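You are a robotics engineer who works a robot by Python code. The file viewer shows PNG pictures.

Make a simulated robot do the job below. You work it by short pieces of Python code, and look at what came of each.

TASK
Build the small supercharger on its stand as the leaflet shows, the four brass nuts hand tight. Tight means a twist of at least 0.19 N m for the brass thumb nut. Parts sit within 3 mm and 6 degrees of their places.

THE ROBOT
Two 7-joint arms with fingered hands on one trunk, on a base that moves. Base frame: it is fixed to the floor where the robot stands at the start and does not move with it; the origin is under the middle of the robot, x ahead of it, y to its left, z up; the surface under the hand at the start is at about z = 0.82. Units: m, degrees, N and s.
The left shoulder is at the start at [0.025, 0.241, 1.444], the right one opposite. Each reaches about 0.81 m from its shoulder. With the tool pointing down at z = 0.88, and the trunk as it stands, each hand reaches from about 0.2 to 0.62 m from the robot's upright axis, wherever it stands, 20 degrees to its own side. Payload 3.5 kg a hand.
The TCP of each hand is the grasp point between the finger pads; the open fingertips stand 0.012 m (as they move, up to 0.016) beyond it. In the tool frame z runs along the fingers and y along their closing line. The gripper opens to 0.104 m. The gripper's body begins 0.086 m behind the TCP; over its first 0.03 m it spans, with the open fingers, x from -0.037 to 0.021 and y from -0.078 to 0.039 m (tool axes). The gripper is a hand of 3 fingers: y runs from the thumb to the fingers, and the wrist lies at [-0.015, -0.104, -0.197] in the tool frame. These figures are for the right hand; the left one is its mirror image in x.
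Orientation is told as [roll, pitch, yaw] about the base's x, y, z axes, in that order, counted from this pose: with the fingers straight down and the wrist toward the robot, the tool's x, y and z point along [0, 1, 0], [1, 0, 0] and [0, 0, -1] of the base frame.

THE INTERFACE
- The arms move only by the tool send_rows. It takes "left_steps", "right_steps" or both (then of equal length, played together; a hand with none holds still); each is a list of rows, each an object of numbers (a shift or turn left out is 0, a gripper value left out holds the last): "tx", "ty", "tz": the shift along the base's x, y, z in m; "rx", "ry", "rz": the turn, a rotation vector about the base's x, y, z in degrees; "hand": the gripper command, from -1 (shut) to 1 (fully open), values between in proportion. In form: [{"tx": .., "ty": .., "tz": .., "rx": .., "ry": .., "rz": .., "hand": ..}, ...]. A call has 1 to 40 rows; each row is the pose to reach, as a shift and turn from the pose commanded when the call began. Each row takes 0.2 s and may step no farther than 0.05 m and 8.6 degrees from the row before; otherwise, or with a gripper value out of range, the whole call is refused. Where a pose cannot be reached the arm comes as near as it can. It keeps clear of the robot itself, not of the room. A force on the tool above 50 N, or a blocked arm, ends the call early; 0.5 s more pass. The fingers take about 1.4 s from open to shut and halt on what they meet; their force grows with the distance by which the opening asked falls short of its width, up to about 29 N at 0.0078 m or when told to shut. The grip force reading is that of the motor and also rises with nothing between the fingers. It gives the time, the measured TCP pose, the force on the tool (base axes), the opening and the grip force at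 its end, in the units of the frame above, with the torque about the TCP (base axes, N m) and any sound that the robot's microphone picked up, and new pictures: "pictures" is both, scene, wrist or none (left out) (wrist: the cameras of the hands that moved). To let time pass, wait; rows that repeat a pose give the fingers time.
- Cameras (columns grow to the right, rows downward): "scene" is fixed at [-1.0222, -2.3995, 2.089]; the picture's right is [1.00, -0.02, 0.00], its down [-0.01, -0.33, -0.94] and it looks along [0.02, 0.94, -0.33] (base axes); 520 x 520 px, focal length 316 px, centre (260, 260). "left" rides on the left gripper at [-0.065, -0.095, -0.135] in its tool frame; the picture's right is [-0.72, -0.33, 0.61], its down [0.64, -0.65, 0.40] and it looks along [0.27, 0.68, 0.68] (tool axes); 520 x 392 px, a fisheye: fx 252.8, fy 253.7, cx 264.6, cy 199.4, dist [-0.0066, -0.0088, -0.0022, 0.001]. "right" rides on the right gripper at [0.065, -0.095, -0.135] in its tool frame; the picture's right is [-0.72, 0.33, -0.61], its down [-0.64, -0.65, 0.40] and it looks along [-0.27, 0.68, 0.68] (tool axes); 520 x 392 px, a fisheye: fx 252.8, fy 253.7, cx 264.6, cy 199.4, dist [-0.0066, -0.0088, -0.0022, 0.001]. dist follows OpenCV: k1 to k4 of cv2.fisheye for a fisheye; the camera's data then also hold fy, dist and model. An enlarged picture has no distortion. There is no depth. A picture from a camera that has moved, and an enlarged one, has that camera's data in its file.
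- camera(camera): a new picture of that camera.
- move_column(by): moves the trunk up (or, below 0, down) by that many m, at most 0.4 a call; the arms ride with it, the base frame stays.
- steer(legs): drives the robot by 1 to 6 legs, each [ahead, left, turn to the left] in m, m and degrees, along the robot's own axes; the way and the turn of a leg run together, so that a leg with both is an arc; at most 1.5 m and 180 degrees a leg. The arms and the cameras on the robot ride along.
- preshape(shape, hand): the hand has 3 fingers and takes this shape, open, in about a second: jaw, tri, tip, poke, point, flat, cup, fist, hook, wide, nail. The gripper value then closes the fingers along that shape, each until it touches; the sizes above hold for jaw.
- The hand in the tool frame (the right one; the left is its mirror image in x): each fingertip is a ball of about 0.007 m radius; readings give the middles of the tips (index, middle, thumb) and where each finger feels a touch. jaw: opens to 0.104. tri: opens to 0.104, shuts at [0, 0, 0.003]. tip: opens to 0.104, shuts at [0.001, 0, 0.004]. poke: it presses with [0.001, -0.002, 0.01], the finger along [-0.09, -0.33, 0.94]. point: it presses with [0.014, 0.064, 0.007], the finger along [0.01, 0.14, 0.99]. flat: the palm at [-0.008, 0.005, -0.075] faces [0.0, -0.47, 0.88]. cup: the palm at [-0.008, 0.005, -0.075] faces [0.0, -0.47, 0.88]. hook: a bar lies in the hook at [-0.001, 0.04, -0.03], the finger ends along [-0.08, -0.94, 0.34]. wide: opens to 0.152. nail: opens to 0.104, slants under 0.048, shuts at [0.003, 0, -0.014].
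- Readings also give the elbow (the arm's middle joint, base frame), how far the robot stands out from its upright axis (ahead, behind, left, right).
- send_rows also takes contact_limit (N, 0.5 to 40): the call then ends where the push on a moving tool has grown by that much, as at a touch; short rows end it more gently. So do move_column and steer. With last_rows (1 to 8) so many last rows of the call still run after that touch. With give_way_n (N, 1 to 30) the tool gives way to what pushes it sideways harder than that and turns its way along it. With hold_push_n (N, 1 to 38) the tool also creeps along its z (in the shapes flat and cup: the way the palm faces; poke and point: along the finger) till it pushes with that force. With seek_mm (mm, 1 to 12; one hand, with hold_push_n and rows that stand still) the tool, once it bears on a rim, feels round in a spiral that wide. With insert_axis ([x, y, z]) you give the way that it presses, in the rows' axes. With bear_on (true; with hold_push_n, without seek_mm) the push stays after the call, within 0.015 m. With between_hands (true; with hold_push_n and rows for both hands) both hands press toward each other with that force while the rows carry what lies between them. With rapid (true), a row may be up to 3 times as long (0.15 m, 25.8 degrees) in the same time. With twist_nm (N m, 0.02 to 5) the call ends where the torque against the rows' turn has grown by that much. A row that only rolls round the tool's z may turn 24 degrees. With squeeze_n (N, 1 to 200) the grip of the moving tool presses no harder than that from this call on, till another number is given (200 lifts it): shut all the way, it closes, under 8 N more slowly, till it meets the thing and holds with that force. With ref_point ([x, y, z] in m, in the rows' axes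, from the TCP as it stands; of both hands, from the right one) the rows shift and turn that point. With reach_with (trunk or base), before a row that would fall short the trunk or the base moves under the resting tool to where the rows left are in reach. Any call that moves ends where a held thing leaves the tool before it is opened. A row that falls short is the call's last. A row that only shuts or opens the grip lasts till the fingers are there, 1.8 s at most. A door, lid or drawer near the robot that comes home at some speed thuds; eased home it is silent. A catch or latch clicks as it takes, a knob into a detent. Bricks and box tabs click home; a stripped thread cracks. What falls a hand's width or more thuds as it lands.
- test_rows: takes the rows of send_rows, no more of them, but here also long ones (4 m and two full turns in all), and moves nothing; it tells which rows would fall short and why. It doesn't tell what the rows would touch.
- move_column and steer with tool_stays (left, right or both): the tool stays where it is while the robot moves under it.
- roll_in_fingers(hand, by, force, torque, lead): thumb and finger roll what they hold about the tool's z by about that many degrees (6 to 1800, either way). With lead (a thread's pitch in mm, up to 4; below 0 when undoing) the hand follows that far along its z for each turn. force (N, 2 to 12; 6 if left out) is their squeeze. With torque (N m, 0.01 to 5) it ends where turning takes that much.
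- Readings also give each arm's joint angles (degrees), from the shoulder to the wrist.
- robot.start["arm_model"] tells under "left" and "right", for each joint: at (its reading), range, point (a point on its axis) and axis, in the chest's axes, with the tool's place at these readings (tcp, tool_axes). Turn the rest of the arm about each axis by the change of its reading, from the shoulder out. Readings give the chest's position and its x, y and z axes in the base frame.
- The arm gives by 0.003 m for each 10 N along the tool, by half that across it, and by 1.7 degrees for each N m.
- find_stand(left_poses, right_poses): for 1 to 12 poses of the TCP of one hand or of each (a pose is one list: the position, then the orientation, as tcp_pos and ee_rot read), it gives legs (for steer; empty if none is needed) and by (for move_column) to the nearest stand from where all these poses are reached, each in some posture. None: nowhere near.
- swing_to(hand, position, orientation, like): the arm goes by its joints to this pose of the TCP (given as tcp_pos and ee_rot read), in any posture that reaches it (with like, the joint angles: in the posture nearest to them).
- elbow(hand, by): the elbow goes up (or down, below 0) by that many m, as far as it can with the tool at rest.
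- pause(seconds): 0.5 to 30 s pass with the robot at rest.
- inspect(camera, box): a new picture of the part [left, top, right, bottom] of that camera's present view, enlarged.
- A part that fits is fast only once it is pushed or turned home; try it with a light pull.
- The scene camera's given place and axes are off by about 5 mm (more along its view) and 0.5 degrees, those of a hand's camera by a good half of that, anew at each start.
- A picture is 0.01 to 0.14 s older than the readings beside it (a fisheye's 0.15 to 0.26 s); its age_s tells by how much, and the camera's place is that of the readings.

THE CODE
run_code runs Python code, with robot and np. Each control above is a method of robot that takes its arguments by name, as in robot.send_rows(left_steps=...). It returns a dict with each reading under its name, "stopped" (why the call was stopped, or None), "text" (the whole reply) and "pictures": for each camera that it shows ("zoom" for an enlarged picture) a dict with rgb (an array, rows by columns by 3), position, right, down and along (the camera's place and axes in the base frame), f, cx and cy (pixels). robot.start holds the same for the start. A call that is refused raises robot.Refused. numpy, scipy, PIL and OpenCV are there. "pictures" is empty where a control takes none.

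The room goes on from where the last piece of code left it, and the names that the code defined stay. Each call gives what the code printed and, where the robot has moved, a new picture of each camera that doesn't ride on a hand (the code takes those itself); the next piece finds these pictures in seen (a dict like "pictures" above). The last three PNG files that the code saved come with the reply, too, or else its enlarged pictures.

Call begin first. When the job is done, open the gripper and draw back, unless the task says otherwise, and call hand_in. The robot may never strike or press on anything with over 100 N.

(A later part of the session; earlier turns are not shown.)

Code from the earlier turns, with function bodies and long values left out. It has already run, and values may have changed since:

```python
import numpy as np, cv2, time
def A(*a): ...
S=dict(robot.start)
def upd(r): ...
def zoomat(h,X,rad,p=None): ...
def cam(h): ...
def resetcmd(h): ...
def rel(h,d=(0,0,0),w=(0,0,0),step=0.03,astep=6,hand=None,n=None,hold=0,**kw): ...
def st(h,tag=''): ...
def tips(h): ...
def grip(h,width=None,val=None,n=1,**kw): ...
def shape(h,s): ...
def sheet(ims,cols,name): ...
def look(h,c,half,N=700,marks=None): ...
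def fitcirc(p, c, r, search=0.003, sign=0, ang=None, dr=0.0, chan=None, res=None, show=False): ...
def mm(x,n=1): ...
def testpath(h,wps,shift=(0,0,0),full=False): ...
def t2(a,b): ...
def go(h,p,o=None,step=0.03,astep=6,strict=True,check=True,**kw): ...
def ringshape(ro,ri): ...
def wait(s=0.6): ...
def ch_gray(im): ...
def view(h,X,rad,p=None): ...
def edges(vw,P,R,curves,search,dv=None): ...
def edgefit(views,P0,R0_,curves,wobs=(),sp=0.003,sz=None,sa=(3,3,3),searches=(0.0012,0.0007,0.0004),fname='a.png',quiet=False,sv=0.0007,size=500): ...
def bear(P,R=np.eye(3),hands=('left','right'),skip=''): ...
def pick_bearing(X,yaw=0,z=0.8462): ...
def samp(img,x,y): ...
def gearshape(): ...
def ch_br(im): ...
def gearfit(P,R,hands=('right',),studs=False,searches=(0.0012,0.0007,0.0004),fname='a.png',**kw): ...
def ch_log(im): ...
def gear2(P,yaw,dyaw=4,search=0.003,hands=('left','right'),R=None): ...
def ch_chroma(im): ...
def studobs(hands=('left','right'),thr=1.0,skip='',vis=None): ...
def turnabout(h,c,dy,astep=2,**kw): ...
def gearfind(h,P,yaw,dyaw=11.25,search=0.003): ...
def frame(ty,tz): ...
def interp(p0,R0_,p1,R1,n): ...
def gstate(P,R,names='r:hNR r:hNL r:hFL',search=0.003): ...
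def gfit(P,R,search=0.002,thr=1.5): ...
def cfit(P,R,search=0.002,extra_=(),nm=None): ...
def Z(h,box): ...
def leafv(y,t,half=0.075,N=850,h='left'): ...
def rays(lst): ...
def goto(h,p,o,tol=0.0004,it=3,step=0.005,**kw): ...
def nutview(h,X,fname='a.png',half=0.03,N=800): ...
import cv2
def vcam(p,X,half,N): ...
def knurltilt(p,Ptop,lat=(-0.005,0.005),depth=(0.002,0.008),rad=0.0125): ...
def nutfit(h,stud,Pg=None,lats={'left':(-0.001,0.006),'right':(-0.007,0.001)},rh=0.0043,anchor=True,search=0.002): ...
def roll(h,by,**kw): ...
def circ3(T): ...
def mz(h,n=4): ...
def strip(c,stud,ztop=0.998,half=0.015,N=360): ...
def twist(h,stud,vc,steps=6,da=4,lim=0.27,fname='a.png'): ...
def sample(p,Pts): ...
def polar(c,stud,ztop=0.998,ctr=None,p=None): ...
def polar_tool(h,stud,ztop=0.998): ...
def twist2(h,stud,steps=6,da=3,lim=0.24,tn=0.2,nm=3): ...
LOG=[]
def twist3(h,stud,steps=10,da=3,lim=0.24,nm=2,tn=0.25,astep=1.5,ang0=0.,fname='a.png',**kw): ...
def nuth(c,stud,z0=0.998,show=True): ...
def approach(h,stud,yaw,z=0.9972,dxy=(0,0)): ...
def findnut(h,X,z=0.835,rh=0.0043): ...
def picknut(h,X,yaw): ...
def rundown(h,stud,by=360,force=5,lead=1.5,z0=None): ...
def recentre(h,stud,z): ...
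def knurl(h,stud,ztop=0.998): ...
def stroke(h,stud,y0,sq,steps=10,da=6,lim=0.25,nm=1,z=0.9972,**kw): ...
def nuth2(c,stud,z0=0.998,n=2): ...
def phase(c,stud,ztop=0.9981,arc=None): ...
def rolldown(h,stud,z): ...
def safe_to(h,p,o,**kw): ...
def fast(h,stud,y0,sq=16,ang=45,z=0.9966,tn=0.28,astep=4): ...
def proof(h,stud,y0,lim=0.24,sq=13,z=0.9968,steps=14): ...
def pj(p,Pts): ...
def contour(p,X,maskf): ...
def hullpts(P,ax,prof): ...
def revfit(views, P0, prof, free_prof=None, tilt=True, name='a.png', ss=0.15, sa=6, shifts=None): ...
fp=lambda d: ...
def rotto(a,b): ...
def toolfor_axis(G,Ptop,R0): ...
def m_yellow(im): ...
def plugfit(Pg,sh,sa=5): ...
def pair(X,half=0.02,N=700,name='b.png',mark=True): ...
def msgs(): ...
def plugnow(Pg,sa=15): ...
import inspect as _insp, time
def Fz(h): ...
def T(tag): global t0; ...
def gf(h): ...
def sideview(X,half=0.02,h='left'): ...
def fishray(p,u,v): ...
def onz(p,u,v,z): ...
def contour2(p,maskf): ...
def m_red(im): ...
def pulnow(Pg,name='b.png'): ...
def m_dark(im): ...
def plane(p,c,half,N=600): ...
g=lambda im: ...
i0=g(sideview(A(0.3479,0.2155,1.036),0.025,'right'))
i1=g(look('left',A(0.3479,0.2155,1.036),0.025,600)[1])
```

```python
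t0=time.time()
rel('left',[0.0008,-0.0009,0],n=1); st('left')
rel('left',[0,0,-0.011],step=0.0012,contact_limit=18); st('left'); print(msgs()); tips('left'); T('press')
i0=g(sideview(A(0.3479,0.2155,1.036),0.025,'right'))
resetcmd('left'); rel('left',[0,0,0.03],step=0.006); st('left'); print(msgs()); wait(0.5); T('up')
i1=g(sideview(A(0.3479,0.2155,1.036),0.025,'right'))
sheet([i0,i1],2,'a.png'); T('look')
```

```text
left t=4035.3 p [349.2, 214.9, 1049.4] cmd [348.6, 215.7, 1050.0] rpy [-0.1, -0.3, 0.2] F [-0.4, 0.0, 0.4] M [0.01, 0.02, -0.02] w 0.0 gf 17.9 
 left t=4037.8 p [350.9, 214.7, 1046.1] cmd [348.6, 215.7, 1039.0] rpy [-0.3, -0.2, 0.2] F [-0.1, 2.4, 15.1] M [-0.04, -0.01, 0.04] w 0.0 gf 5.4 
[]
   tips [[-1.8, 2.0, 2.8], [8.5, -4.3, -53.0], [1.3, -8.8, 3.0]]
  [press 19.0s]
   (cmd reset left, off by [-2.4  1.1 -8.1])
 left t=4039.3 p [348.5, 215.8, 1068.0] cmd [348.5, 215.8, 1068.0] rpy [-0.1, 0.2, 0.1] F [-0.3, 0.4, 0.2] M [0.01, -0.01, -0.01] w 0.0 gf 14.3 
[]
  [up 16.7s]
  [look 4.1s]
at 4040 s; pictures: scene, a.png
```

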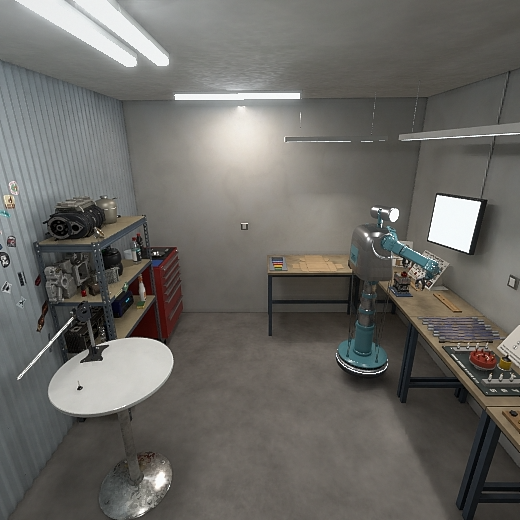

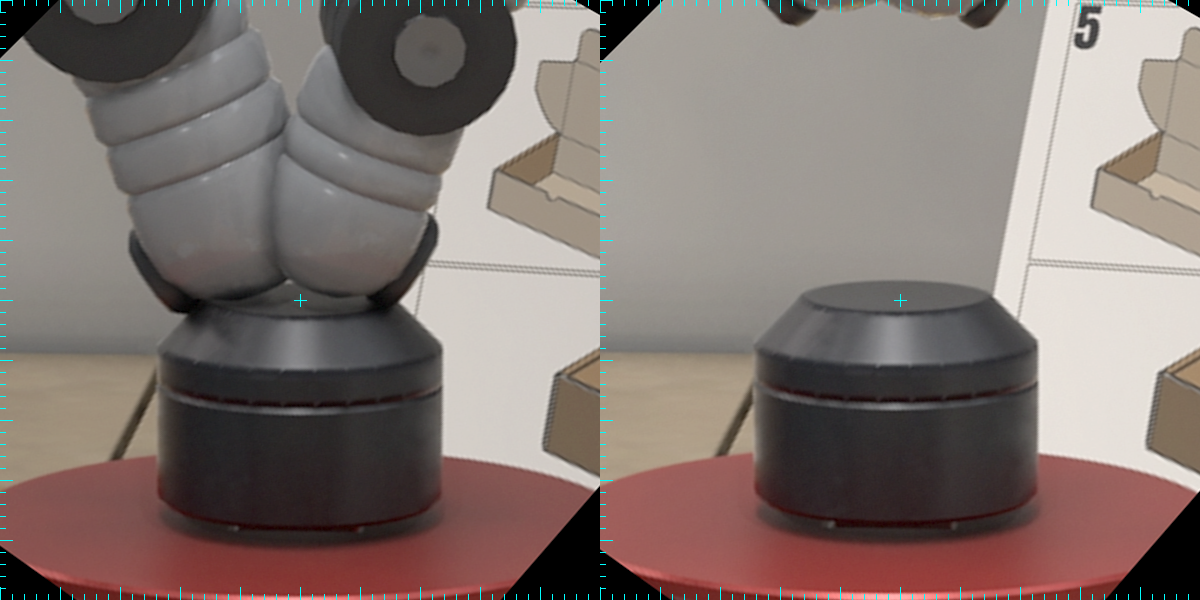

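```python
t0=time.time()
go('left',(0.375,0.29,1.075),[0,0,0],step=0.015); shape('left','tri'); grip('left',0.034,n=2,squeeze_n=8); wait(0.5)
XP=A(0.3503,0.2663,1.0033)
pl=zoomat('left',XP,0.02); r1=fitcirc(pl,XP,0.0077,search=0.003); print('plug top',mm(r1[0]),r1[2])
tx,ty=r1[0][0]+0.0008,r1[0][1]
if abs(tx-0.351)>0.003 or abs(ty-0.2663)>0.003: tx,ty=0.351,0.2663
go('left',(tx,ty,1.06),[0,0,0],step=0.015); go('left',(tx,ty,1.02),[0,0,0],step=0.008,contact_limit=3); st('left')
go('left',(tx,ty,0.9995),[0,0,0],step=0.004,contact_limit=3); wait(0.5); st('left'); tips('left'); T('down')
sheet([look('left',A(0.35,0.266,0.998),0.035,600)[1],cv2.resize(r1[3],(600,600))],2,'a.png')
```

```text
plug top [350.0, 267.0, 1003.3] 1.4104857731400517
 left t=4048.2 p [351.7, 266.3, 1021.6] cmd [351.0, 266.8, 1020.4] rpy [0.1, 0.2, -0.4] F [0.9, 0.2, -0.6] M [0.01, -0.02, -0.01] w 0.0334 gf 0.1 
 left t=4050.3 p [350.3, 266.0, 1000.4] cmd [350.7, 266.8, 999.7] rpy [0.1, 0.2, -0.4] F [-0.2, 0.2, 0.6] M [0.0, 0.0, -0.01] w 0.0334 gf 0.1 
   tips [[-7.5, 24.0, 3.8], [8.8, 24.6, 3.5], [-0.1, -25.5, 3.5]]
  [down 14.8s]
at 4050 s; pictures: scene, a.png
```

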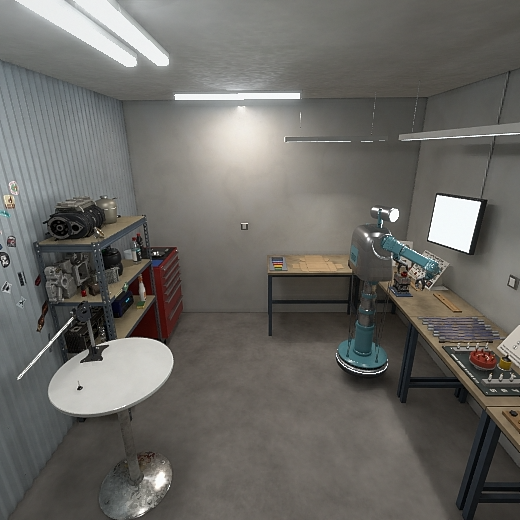

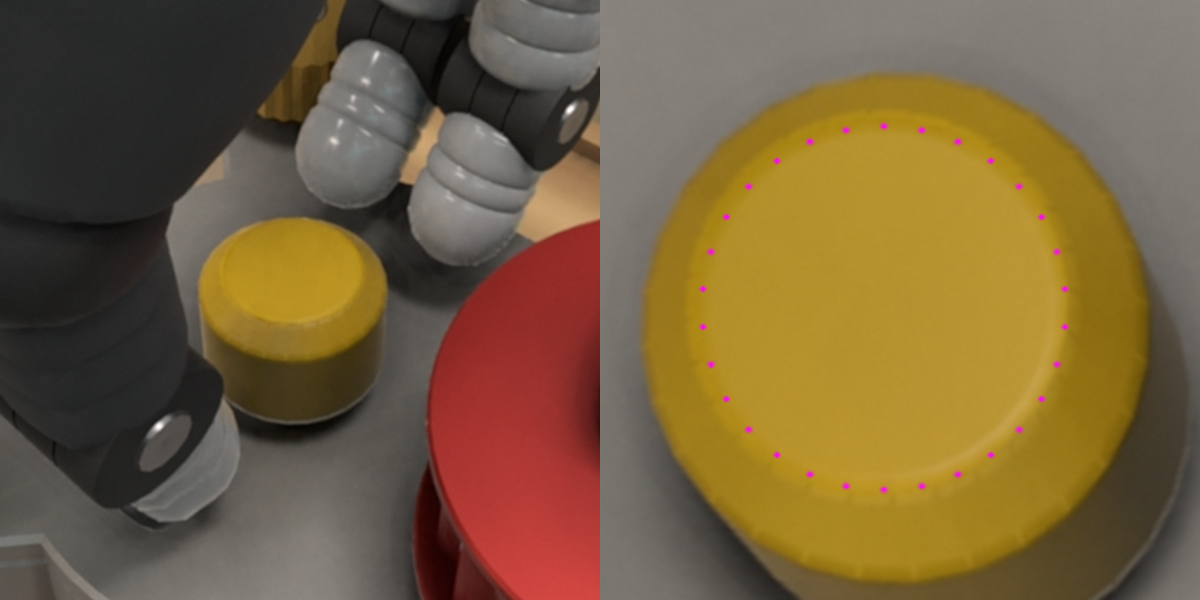

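```python
t0=time.time()
grip('left',0.011,n=3,squeeze_n=8); st('left'); print(msgs()); T('grip')
pl=zoomat('left',XP,0.02); ra=fitcirc(pl,XP,0.0077,search=0.003); print('plug top',mm(ra[0]),ra[2])
rel('left',[0,0,0.003],step=0.0008,contact_limit=3); st('left'); print(msgs()); T('pull')
pl=zoomat('left',XP,0.02); rb=fitcirc(pl,XP,0.0077,search=0.003); print('plug top',mm(rb[0]),rb[2])
sheet([cv2.resize(ra[3],(500,500)),cv2.resize(rb[3],(500,500))],2,'a.png')
```

```text
left t=4051.7 p [349.4, 267.3, 1000.4] cmd [350.7, 266.8, 999.7] rpy [0.1, 0.3, -0.4] F [-2.3, 0.0, 0.3] M [-0.03, 0.01, -0.03] w 0.0179 gf 8.3 
[]
  [grip 16.4s]
plug top [350.8, 267.2, 1003.3] 1.2468401426296896
 left t=4053.2 p [349.0, 267.4, 1000.6] cmd [349.0, 267.4, 1000.6] rpy [0.1, 0.2, -0.4] F [-1.0, 0.5, 0.2] M [0.02, 0.0, -0.01] w 0.0179 gf 8.1 STOP:stopped in row 4 (left hand): the force on the tool changed by as much as was asked; the commanded pose now lies on the row's line, as far along as the tool got
["stopped in row 4 (left hand): the force on the tool changed by as much as was asked; the commanded pose now lies on the row's line, as far along as the tool got"]
  [pull 27.5s]
plug top [350.2, 267.2, 1003.3] 1.2376557184141888
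at 4053 s; pictures: scene, a.png
```

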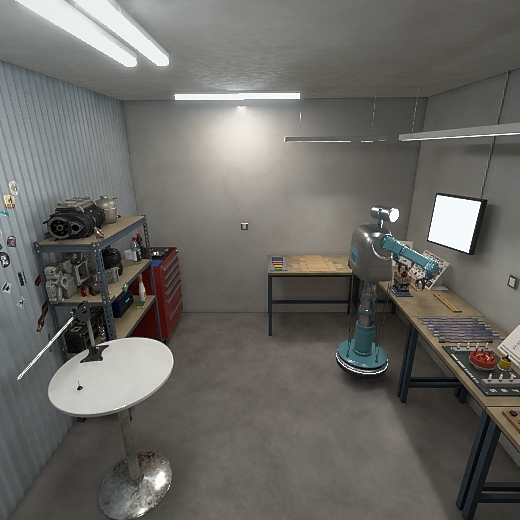

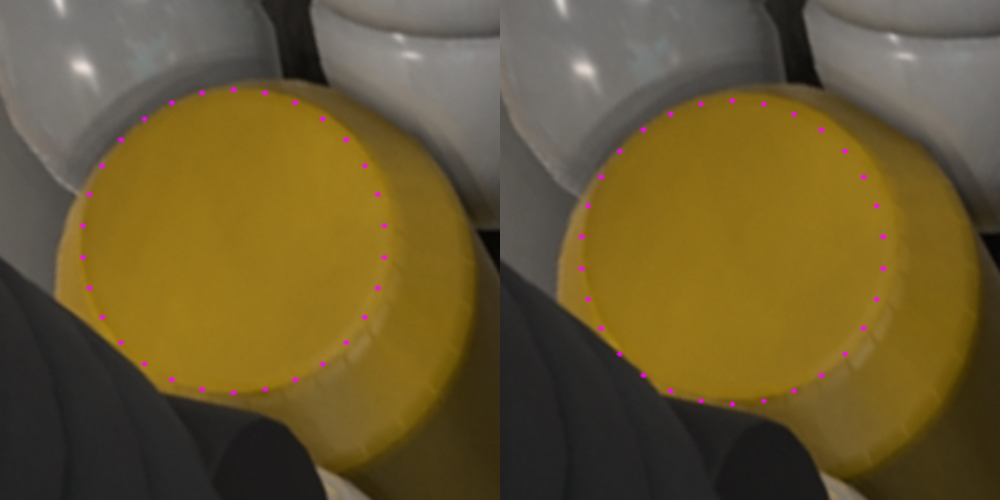

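```python
t0=time.time()
grip('left',0.034,n=1); st('left'); print(msgs())
rel('left',[0,0,0.08],step=0.012); st('left'); print(msgs()); T('lift')
go('left',(0.45,0.36,1.12),[0,0,0]); wait(0.5)
CC=A(0.349,0.240,0.995)
pz=zoomat('left',CC,0.10); i_top=plane(pz,A(0.349,0.240,1.0),0.095,700)
iR=look('right',A(0.349,0.24,0.93),0.125,700)[1]
sheet([i_top,iR],2,'a.png')
go('left',(0.45,0.48,1.06),[0,0,-40]); go('left',(0.42,0.48,0.95),[0,0,-95]); wait(0.6); st('left')
iL=look('left',A(0.349,0.24,0.93),0.125,700)[1]; iL2=look('left',A(0.349,0.25,1.0),0.06,700)[1]
sheet([iL,iL2],2,'b.png'); T('look')
```

```text
left t=4054.6 p [349.3, 267.5, 1000.9] cmd [349.0, 267.4, 1000.6] rpy [0.1, 0.2, -0.4] F [-0.5, 0.2, 0.2] M [0.0, 0.0, -0.02] w 0.0339 gf 0.0 
[]
 left t=4056.4 p [350.7, 266.5, 1081.9] cmd [349.8, 267.0, 1081.2] rpy [0.1, 0.2, -0.3] F [0.4, -0.5, 0.1] M [-0.01, 0.01, -0.03] w 0.034 gf 0.1 
[]
  [lift 18.6s]
 left t=4063.4 p [420.7, 480.3, 950.6] cmd [420.1, 480.0, 950.1] rpy [0.1, 0.2, -94.9] F [0.2, 0.5, 0.5] M [0.02, -0.01, -0.01] w 0.034 gf 0.0 
  [look 25.1s]
at 4063 s; pictures: scene, a.png, b.png
```

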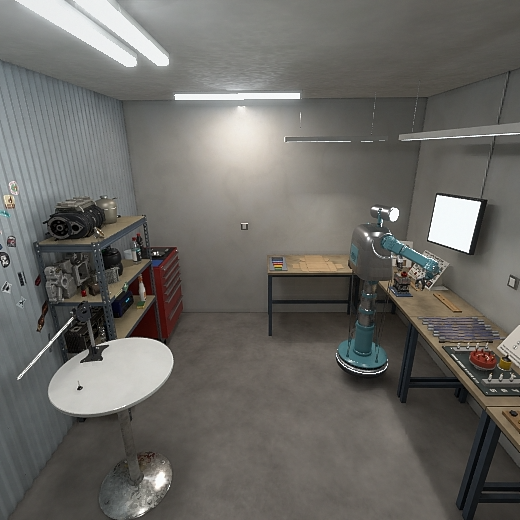

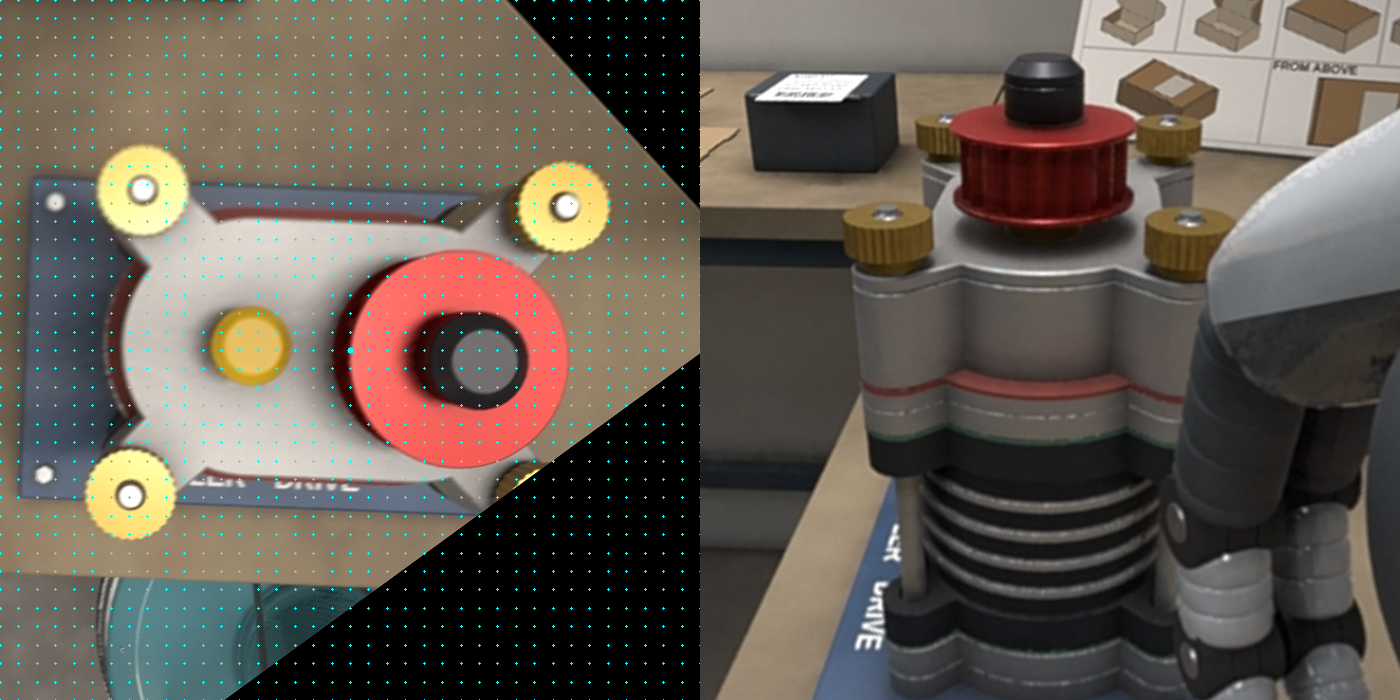

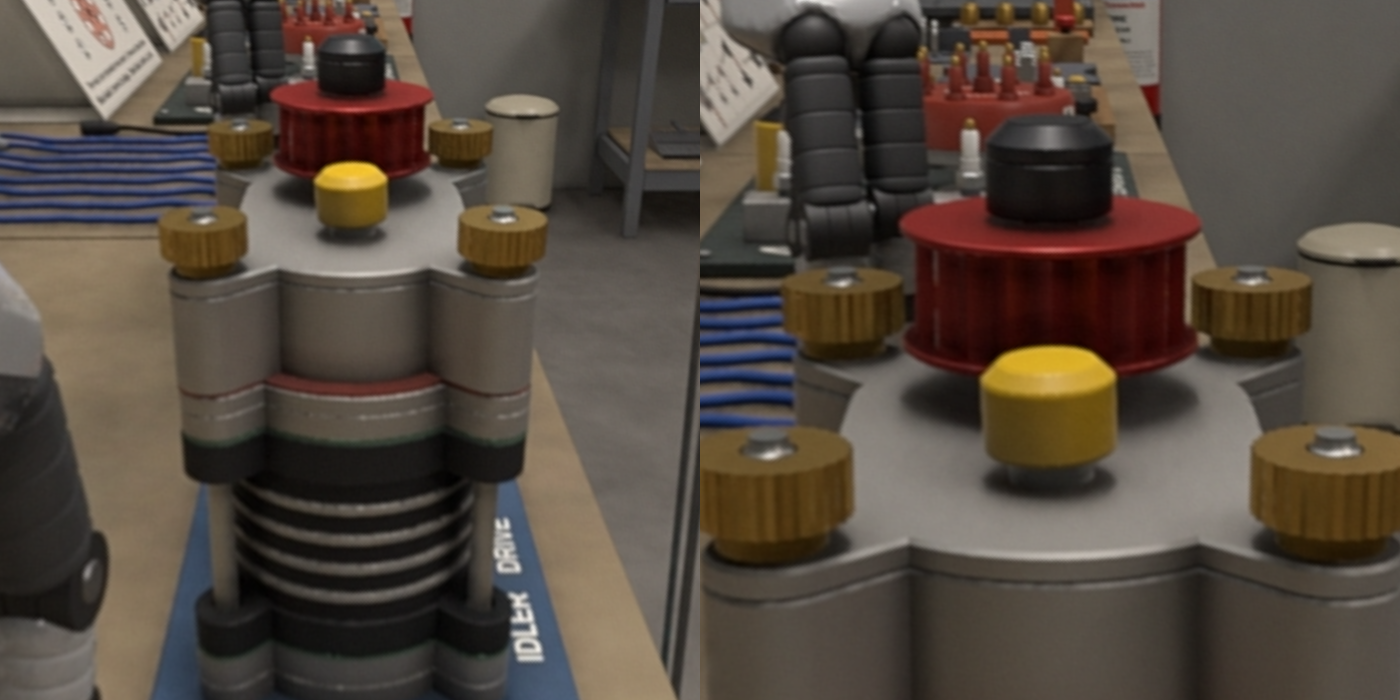

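```python
t0=time.time()
go('left',(0.44,0.52,1.06),[0,0,-50]); go('left',(0.46,0.62,1.08),[0,-10,0]); 
print(testpath('left',[((0.50,0.70,1.06),[0,-25,0])]))
go('left',(0.50,0.70,1.06),[0,-25,0]); wait(0.6); st('left')
p=cam('left')
# leaflet plane: bottom edge x=634,z=820 ; top x=774,z=1087
def leaf(y0,y1,s0,s1,N=850):
    up=A(0.140,0,0.267); c=A(0.634,(y0+y1)/2,0.82)+up*(s0+s1)/2
    z=zoomat('left',c,0.62*max(abs(y1-y0),0.30*(s1-s0)),p)
    M=int(N*0.3015*(s1-s0)/abs(y1-y0)); ys=np.linspace(y0,y1,N); ss=np.linspace(s1,s0,M)
    Pts=A(0.634,0,0.82)+ys[None,:,None]*A(0,1,0)+ss[:,None,None]*up
    return sample(z,Pts)
a=leaf(0.70,0.47,0.28,1.0); b=leaf(0.49,0.25,0.28,1.0); c=leaf(0.49,0.25,0.0,0.36,1300)
sheet([a,b],2,'a.png'); sheet([c],1,'b.png'); T('leaf')
```

```text
every row is in reach
 left t=4069.6 p [498.5, 701.7, 1060.1] cmd [499.8, 700.3, 1060.0] rpy [-0.1, -24.8, 0.0] F [-0.1, 0.9, -0.8] M [0.01, -0.01, 0.01] w 0.034 gf 0.1 
  [leaf 15.4s]
at 4070 s; pictures: scene, a.png, b.png
```

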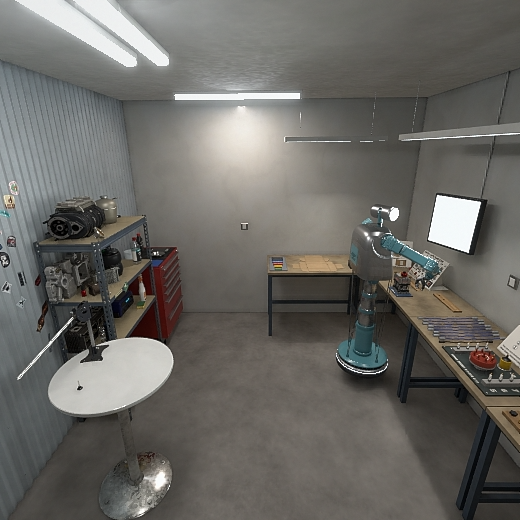

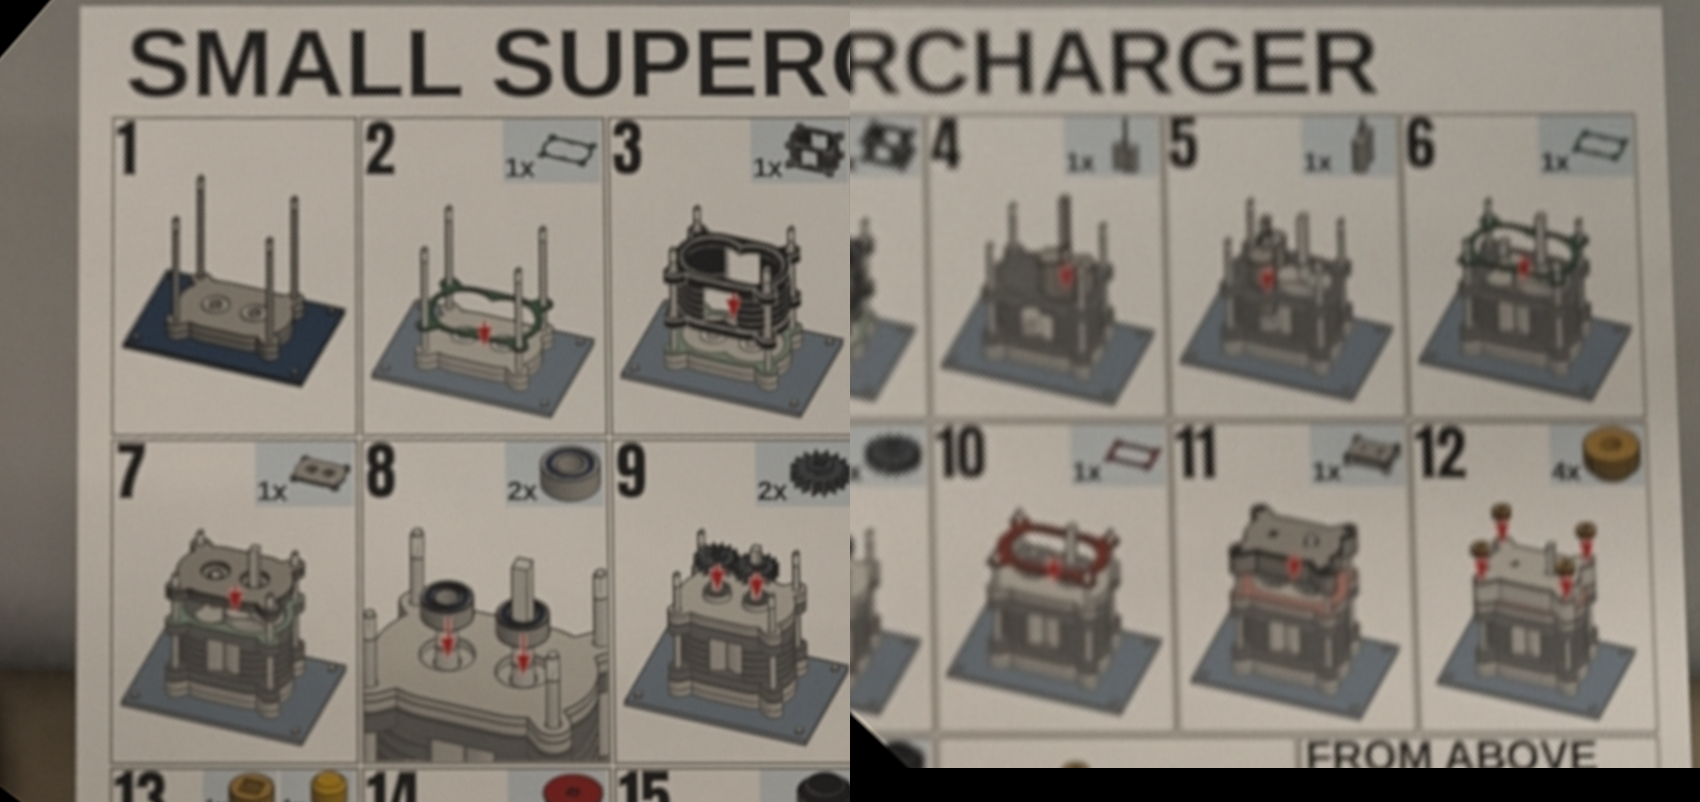

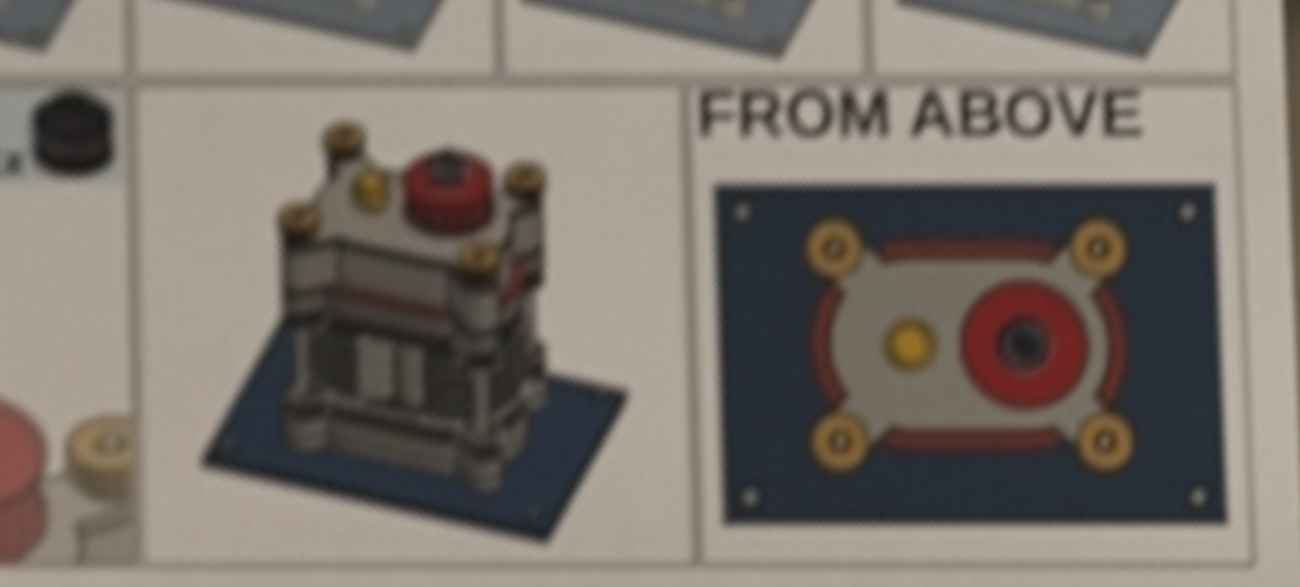

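```python
t0=time.time()
go('left',(0.40,0.62,1.13),[0,0,-20]); go('right',(0.40,-0.06,1.05),[0,0,80]); go('right',(0.38,-0.14,1.13),[0,0,30])
shape('left','jaw'); shape('right','jaw'); grip('left',val=1,n=2,squeeze_n=200); grip('right',val=1,n=2,squeeze_n=200)
wait(2); st('left'); st('right'); print(msgs())
sheet([look('left',A(0.349,0.24,0.94),0.16,700)[1],look('right',A(0.349,0.24,0.94),0.16,700)[1]],2,'a.png')
print(S['text'][-400:])
```

```text
left t=4080.1 p [397.8, 620.5, 1128.9] cmd [399.6, 620.1, 1129.8] rpy [0.3, 0.0, -19.8] F [0.2, 0.0, -0.1] M [-0.04, 0.0, 0.03] w 0.1037 gf 0.0 
 right t=4080.1 p [380.8, -139.5, 1129.5] cmd [380.0, -140.0, 1130.0] rpy [-0.1, -0.2, 29.6] F [0.3, -1.3, -0.5] M [0.01, 0.0, -0.01] w 0.1038 gf 0.0 
[]
26]]
right_joint angles: [80.1, 77.1, -94.9, 132.8, 55.4, -48.2, 37.0]
right_elbow: [0.1233, -0.4189, 1.3807]
trunk travel left (down, up): [-0.497, 0.257]
robot x, y, heading: [0.0035, 0.1129, 0.1]
stands out: [0.473, 0.24, 0.617, 0.593]
chest position: [0.0121, 0.1095, 1.4029]
chest axes: [[0.9997, -0.0016, -0.0238], [0.0016, 1.0, 0.0], [0.0238, 0.0, 0.9997]]
stops so far: 1, the hardest at 61 N
at 4080 s; pictures: scene, a.png
```

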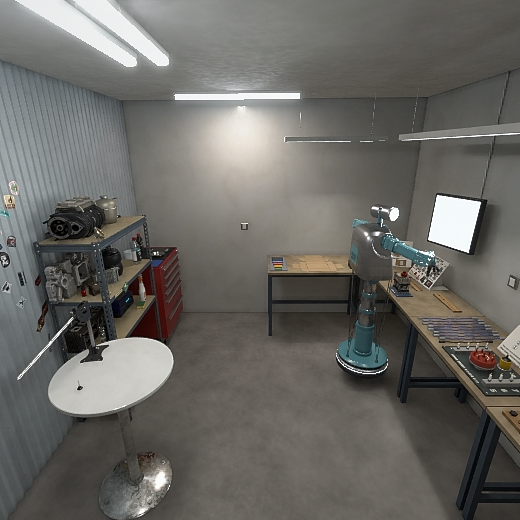

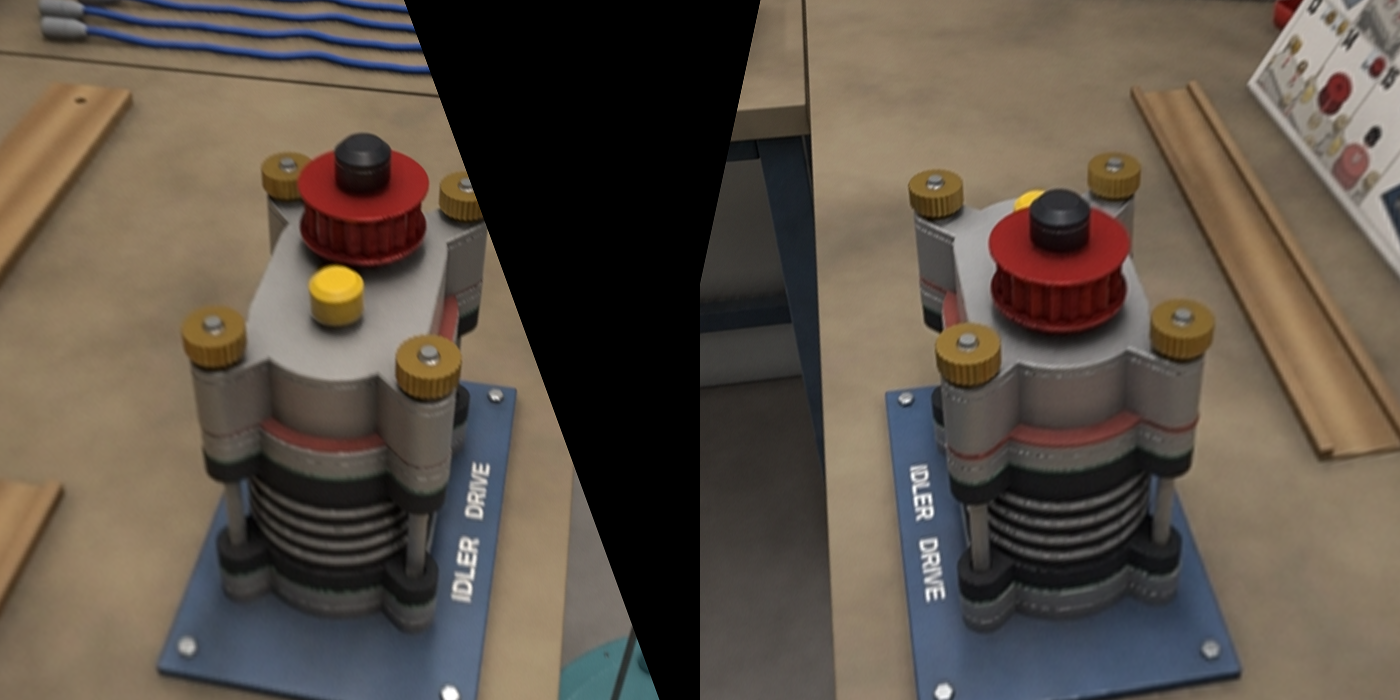

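Request:
hand_in()

```text
Handed in.
```

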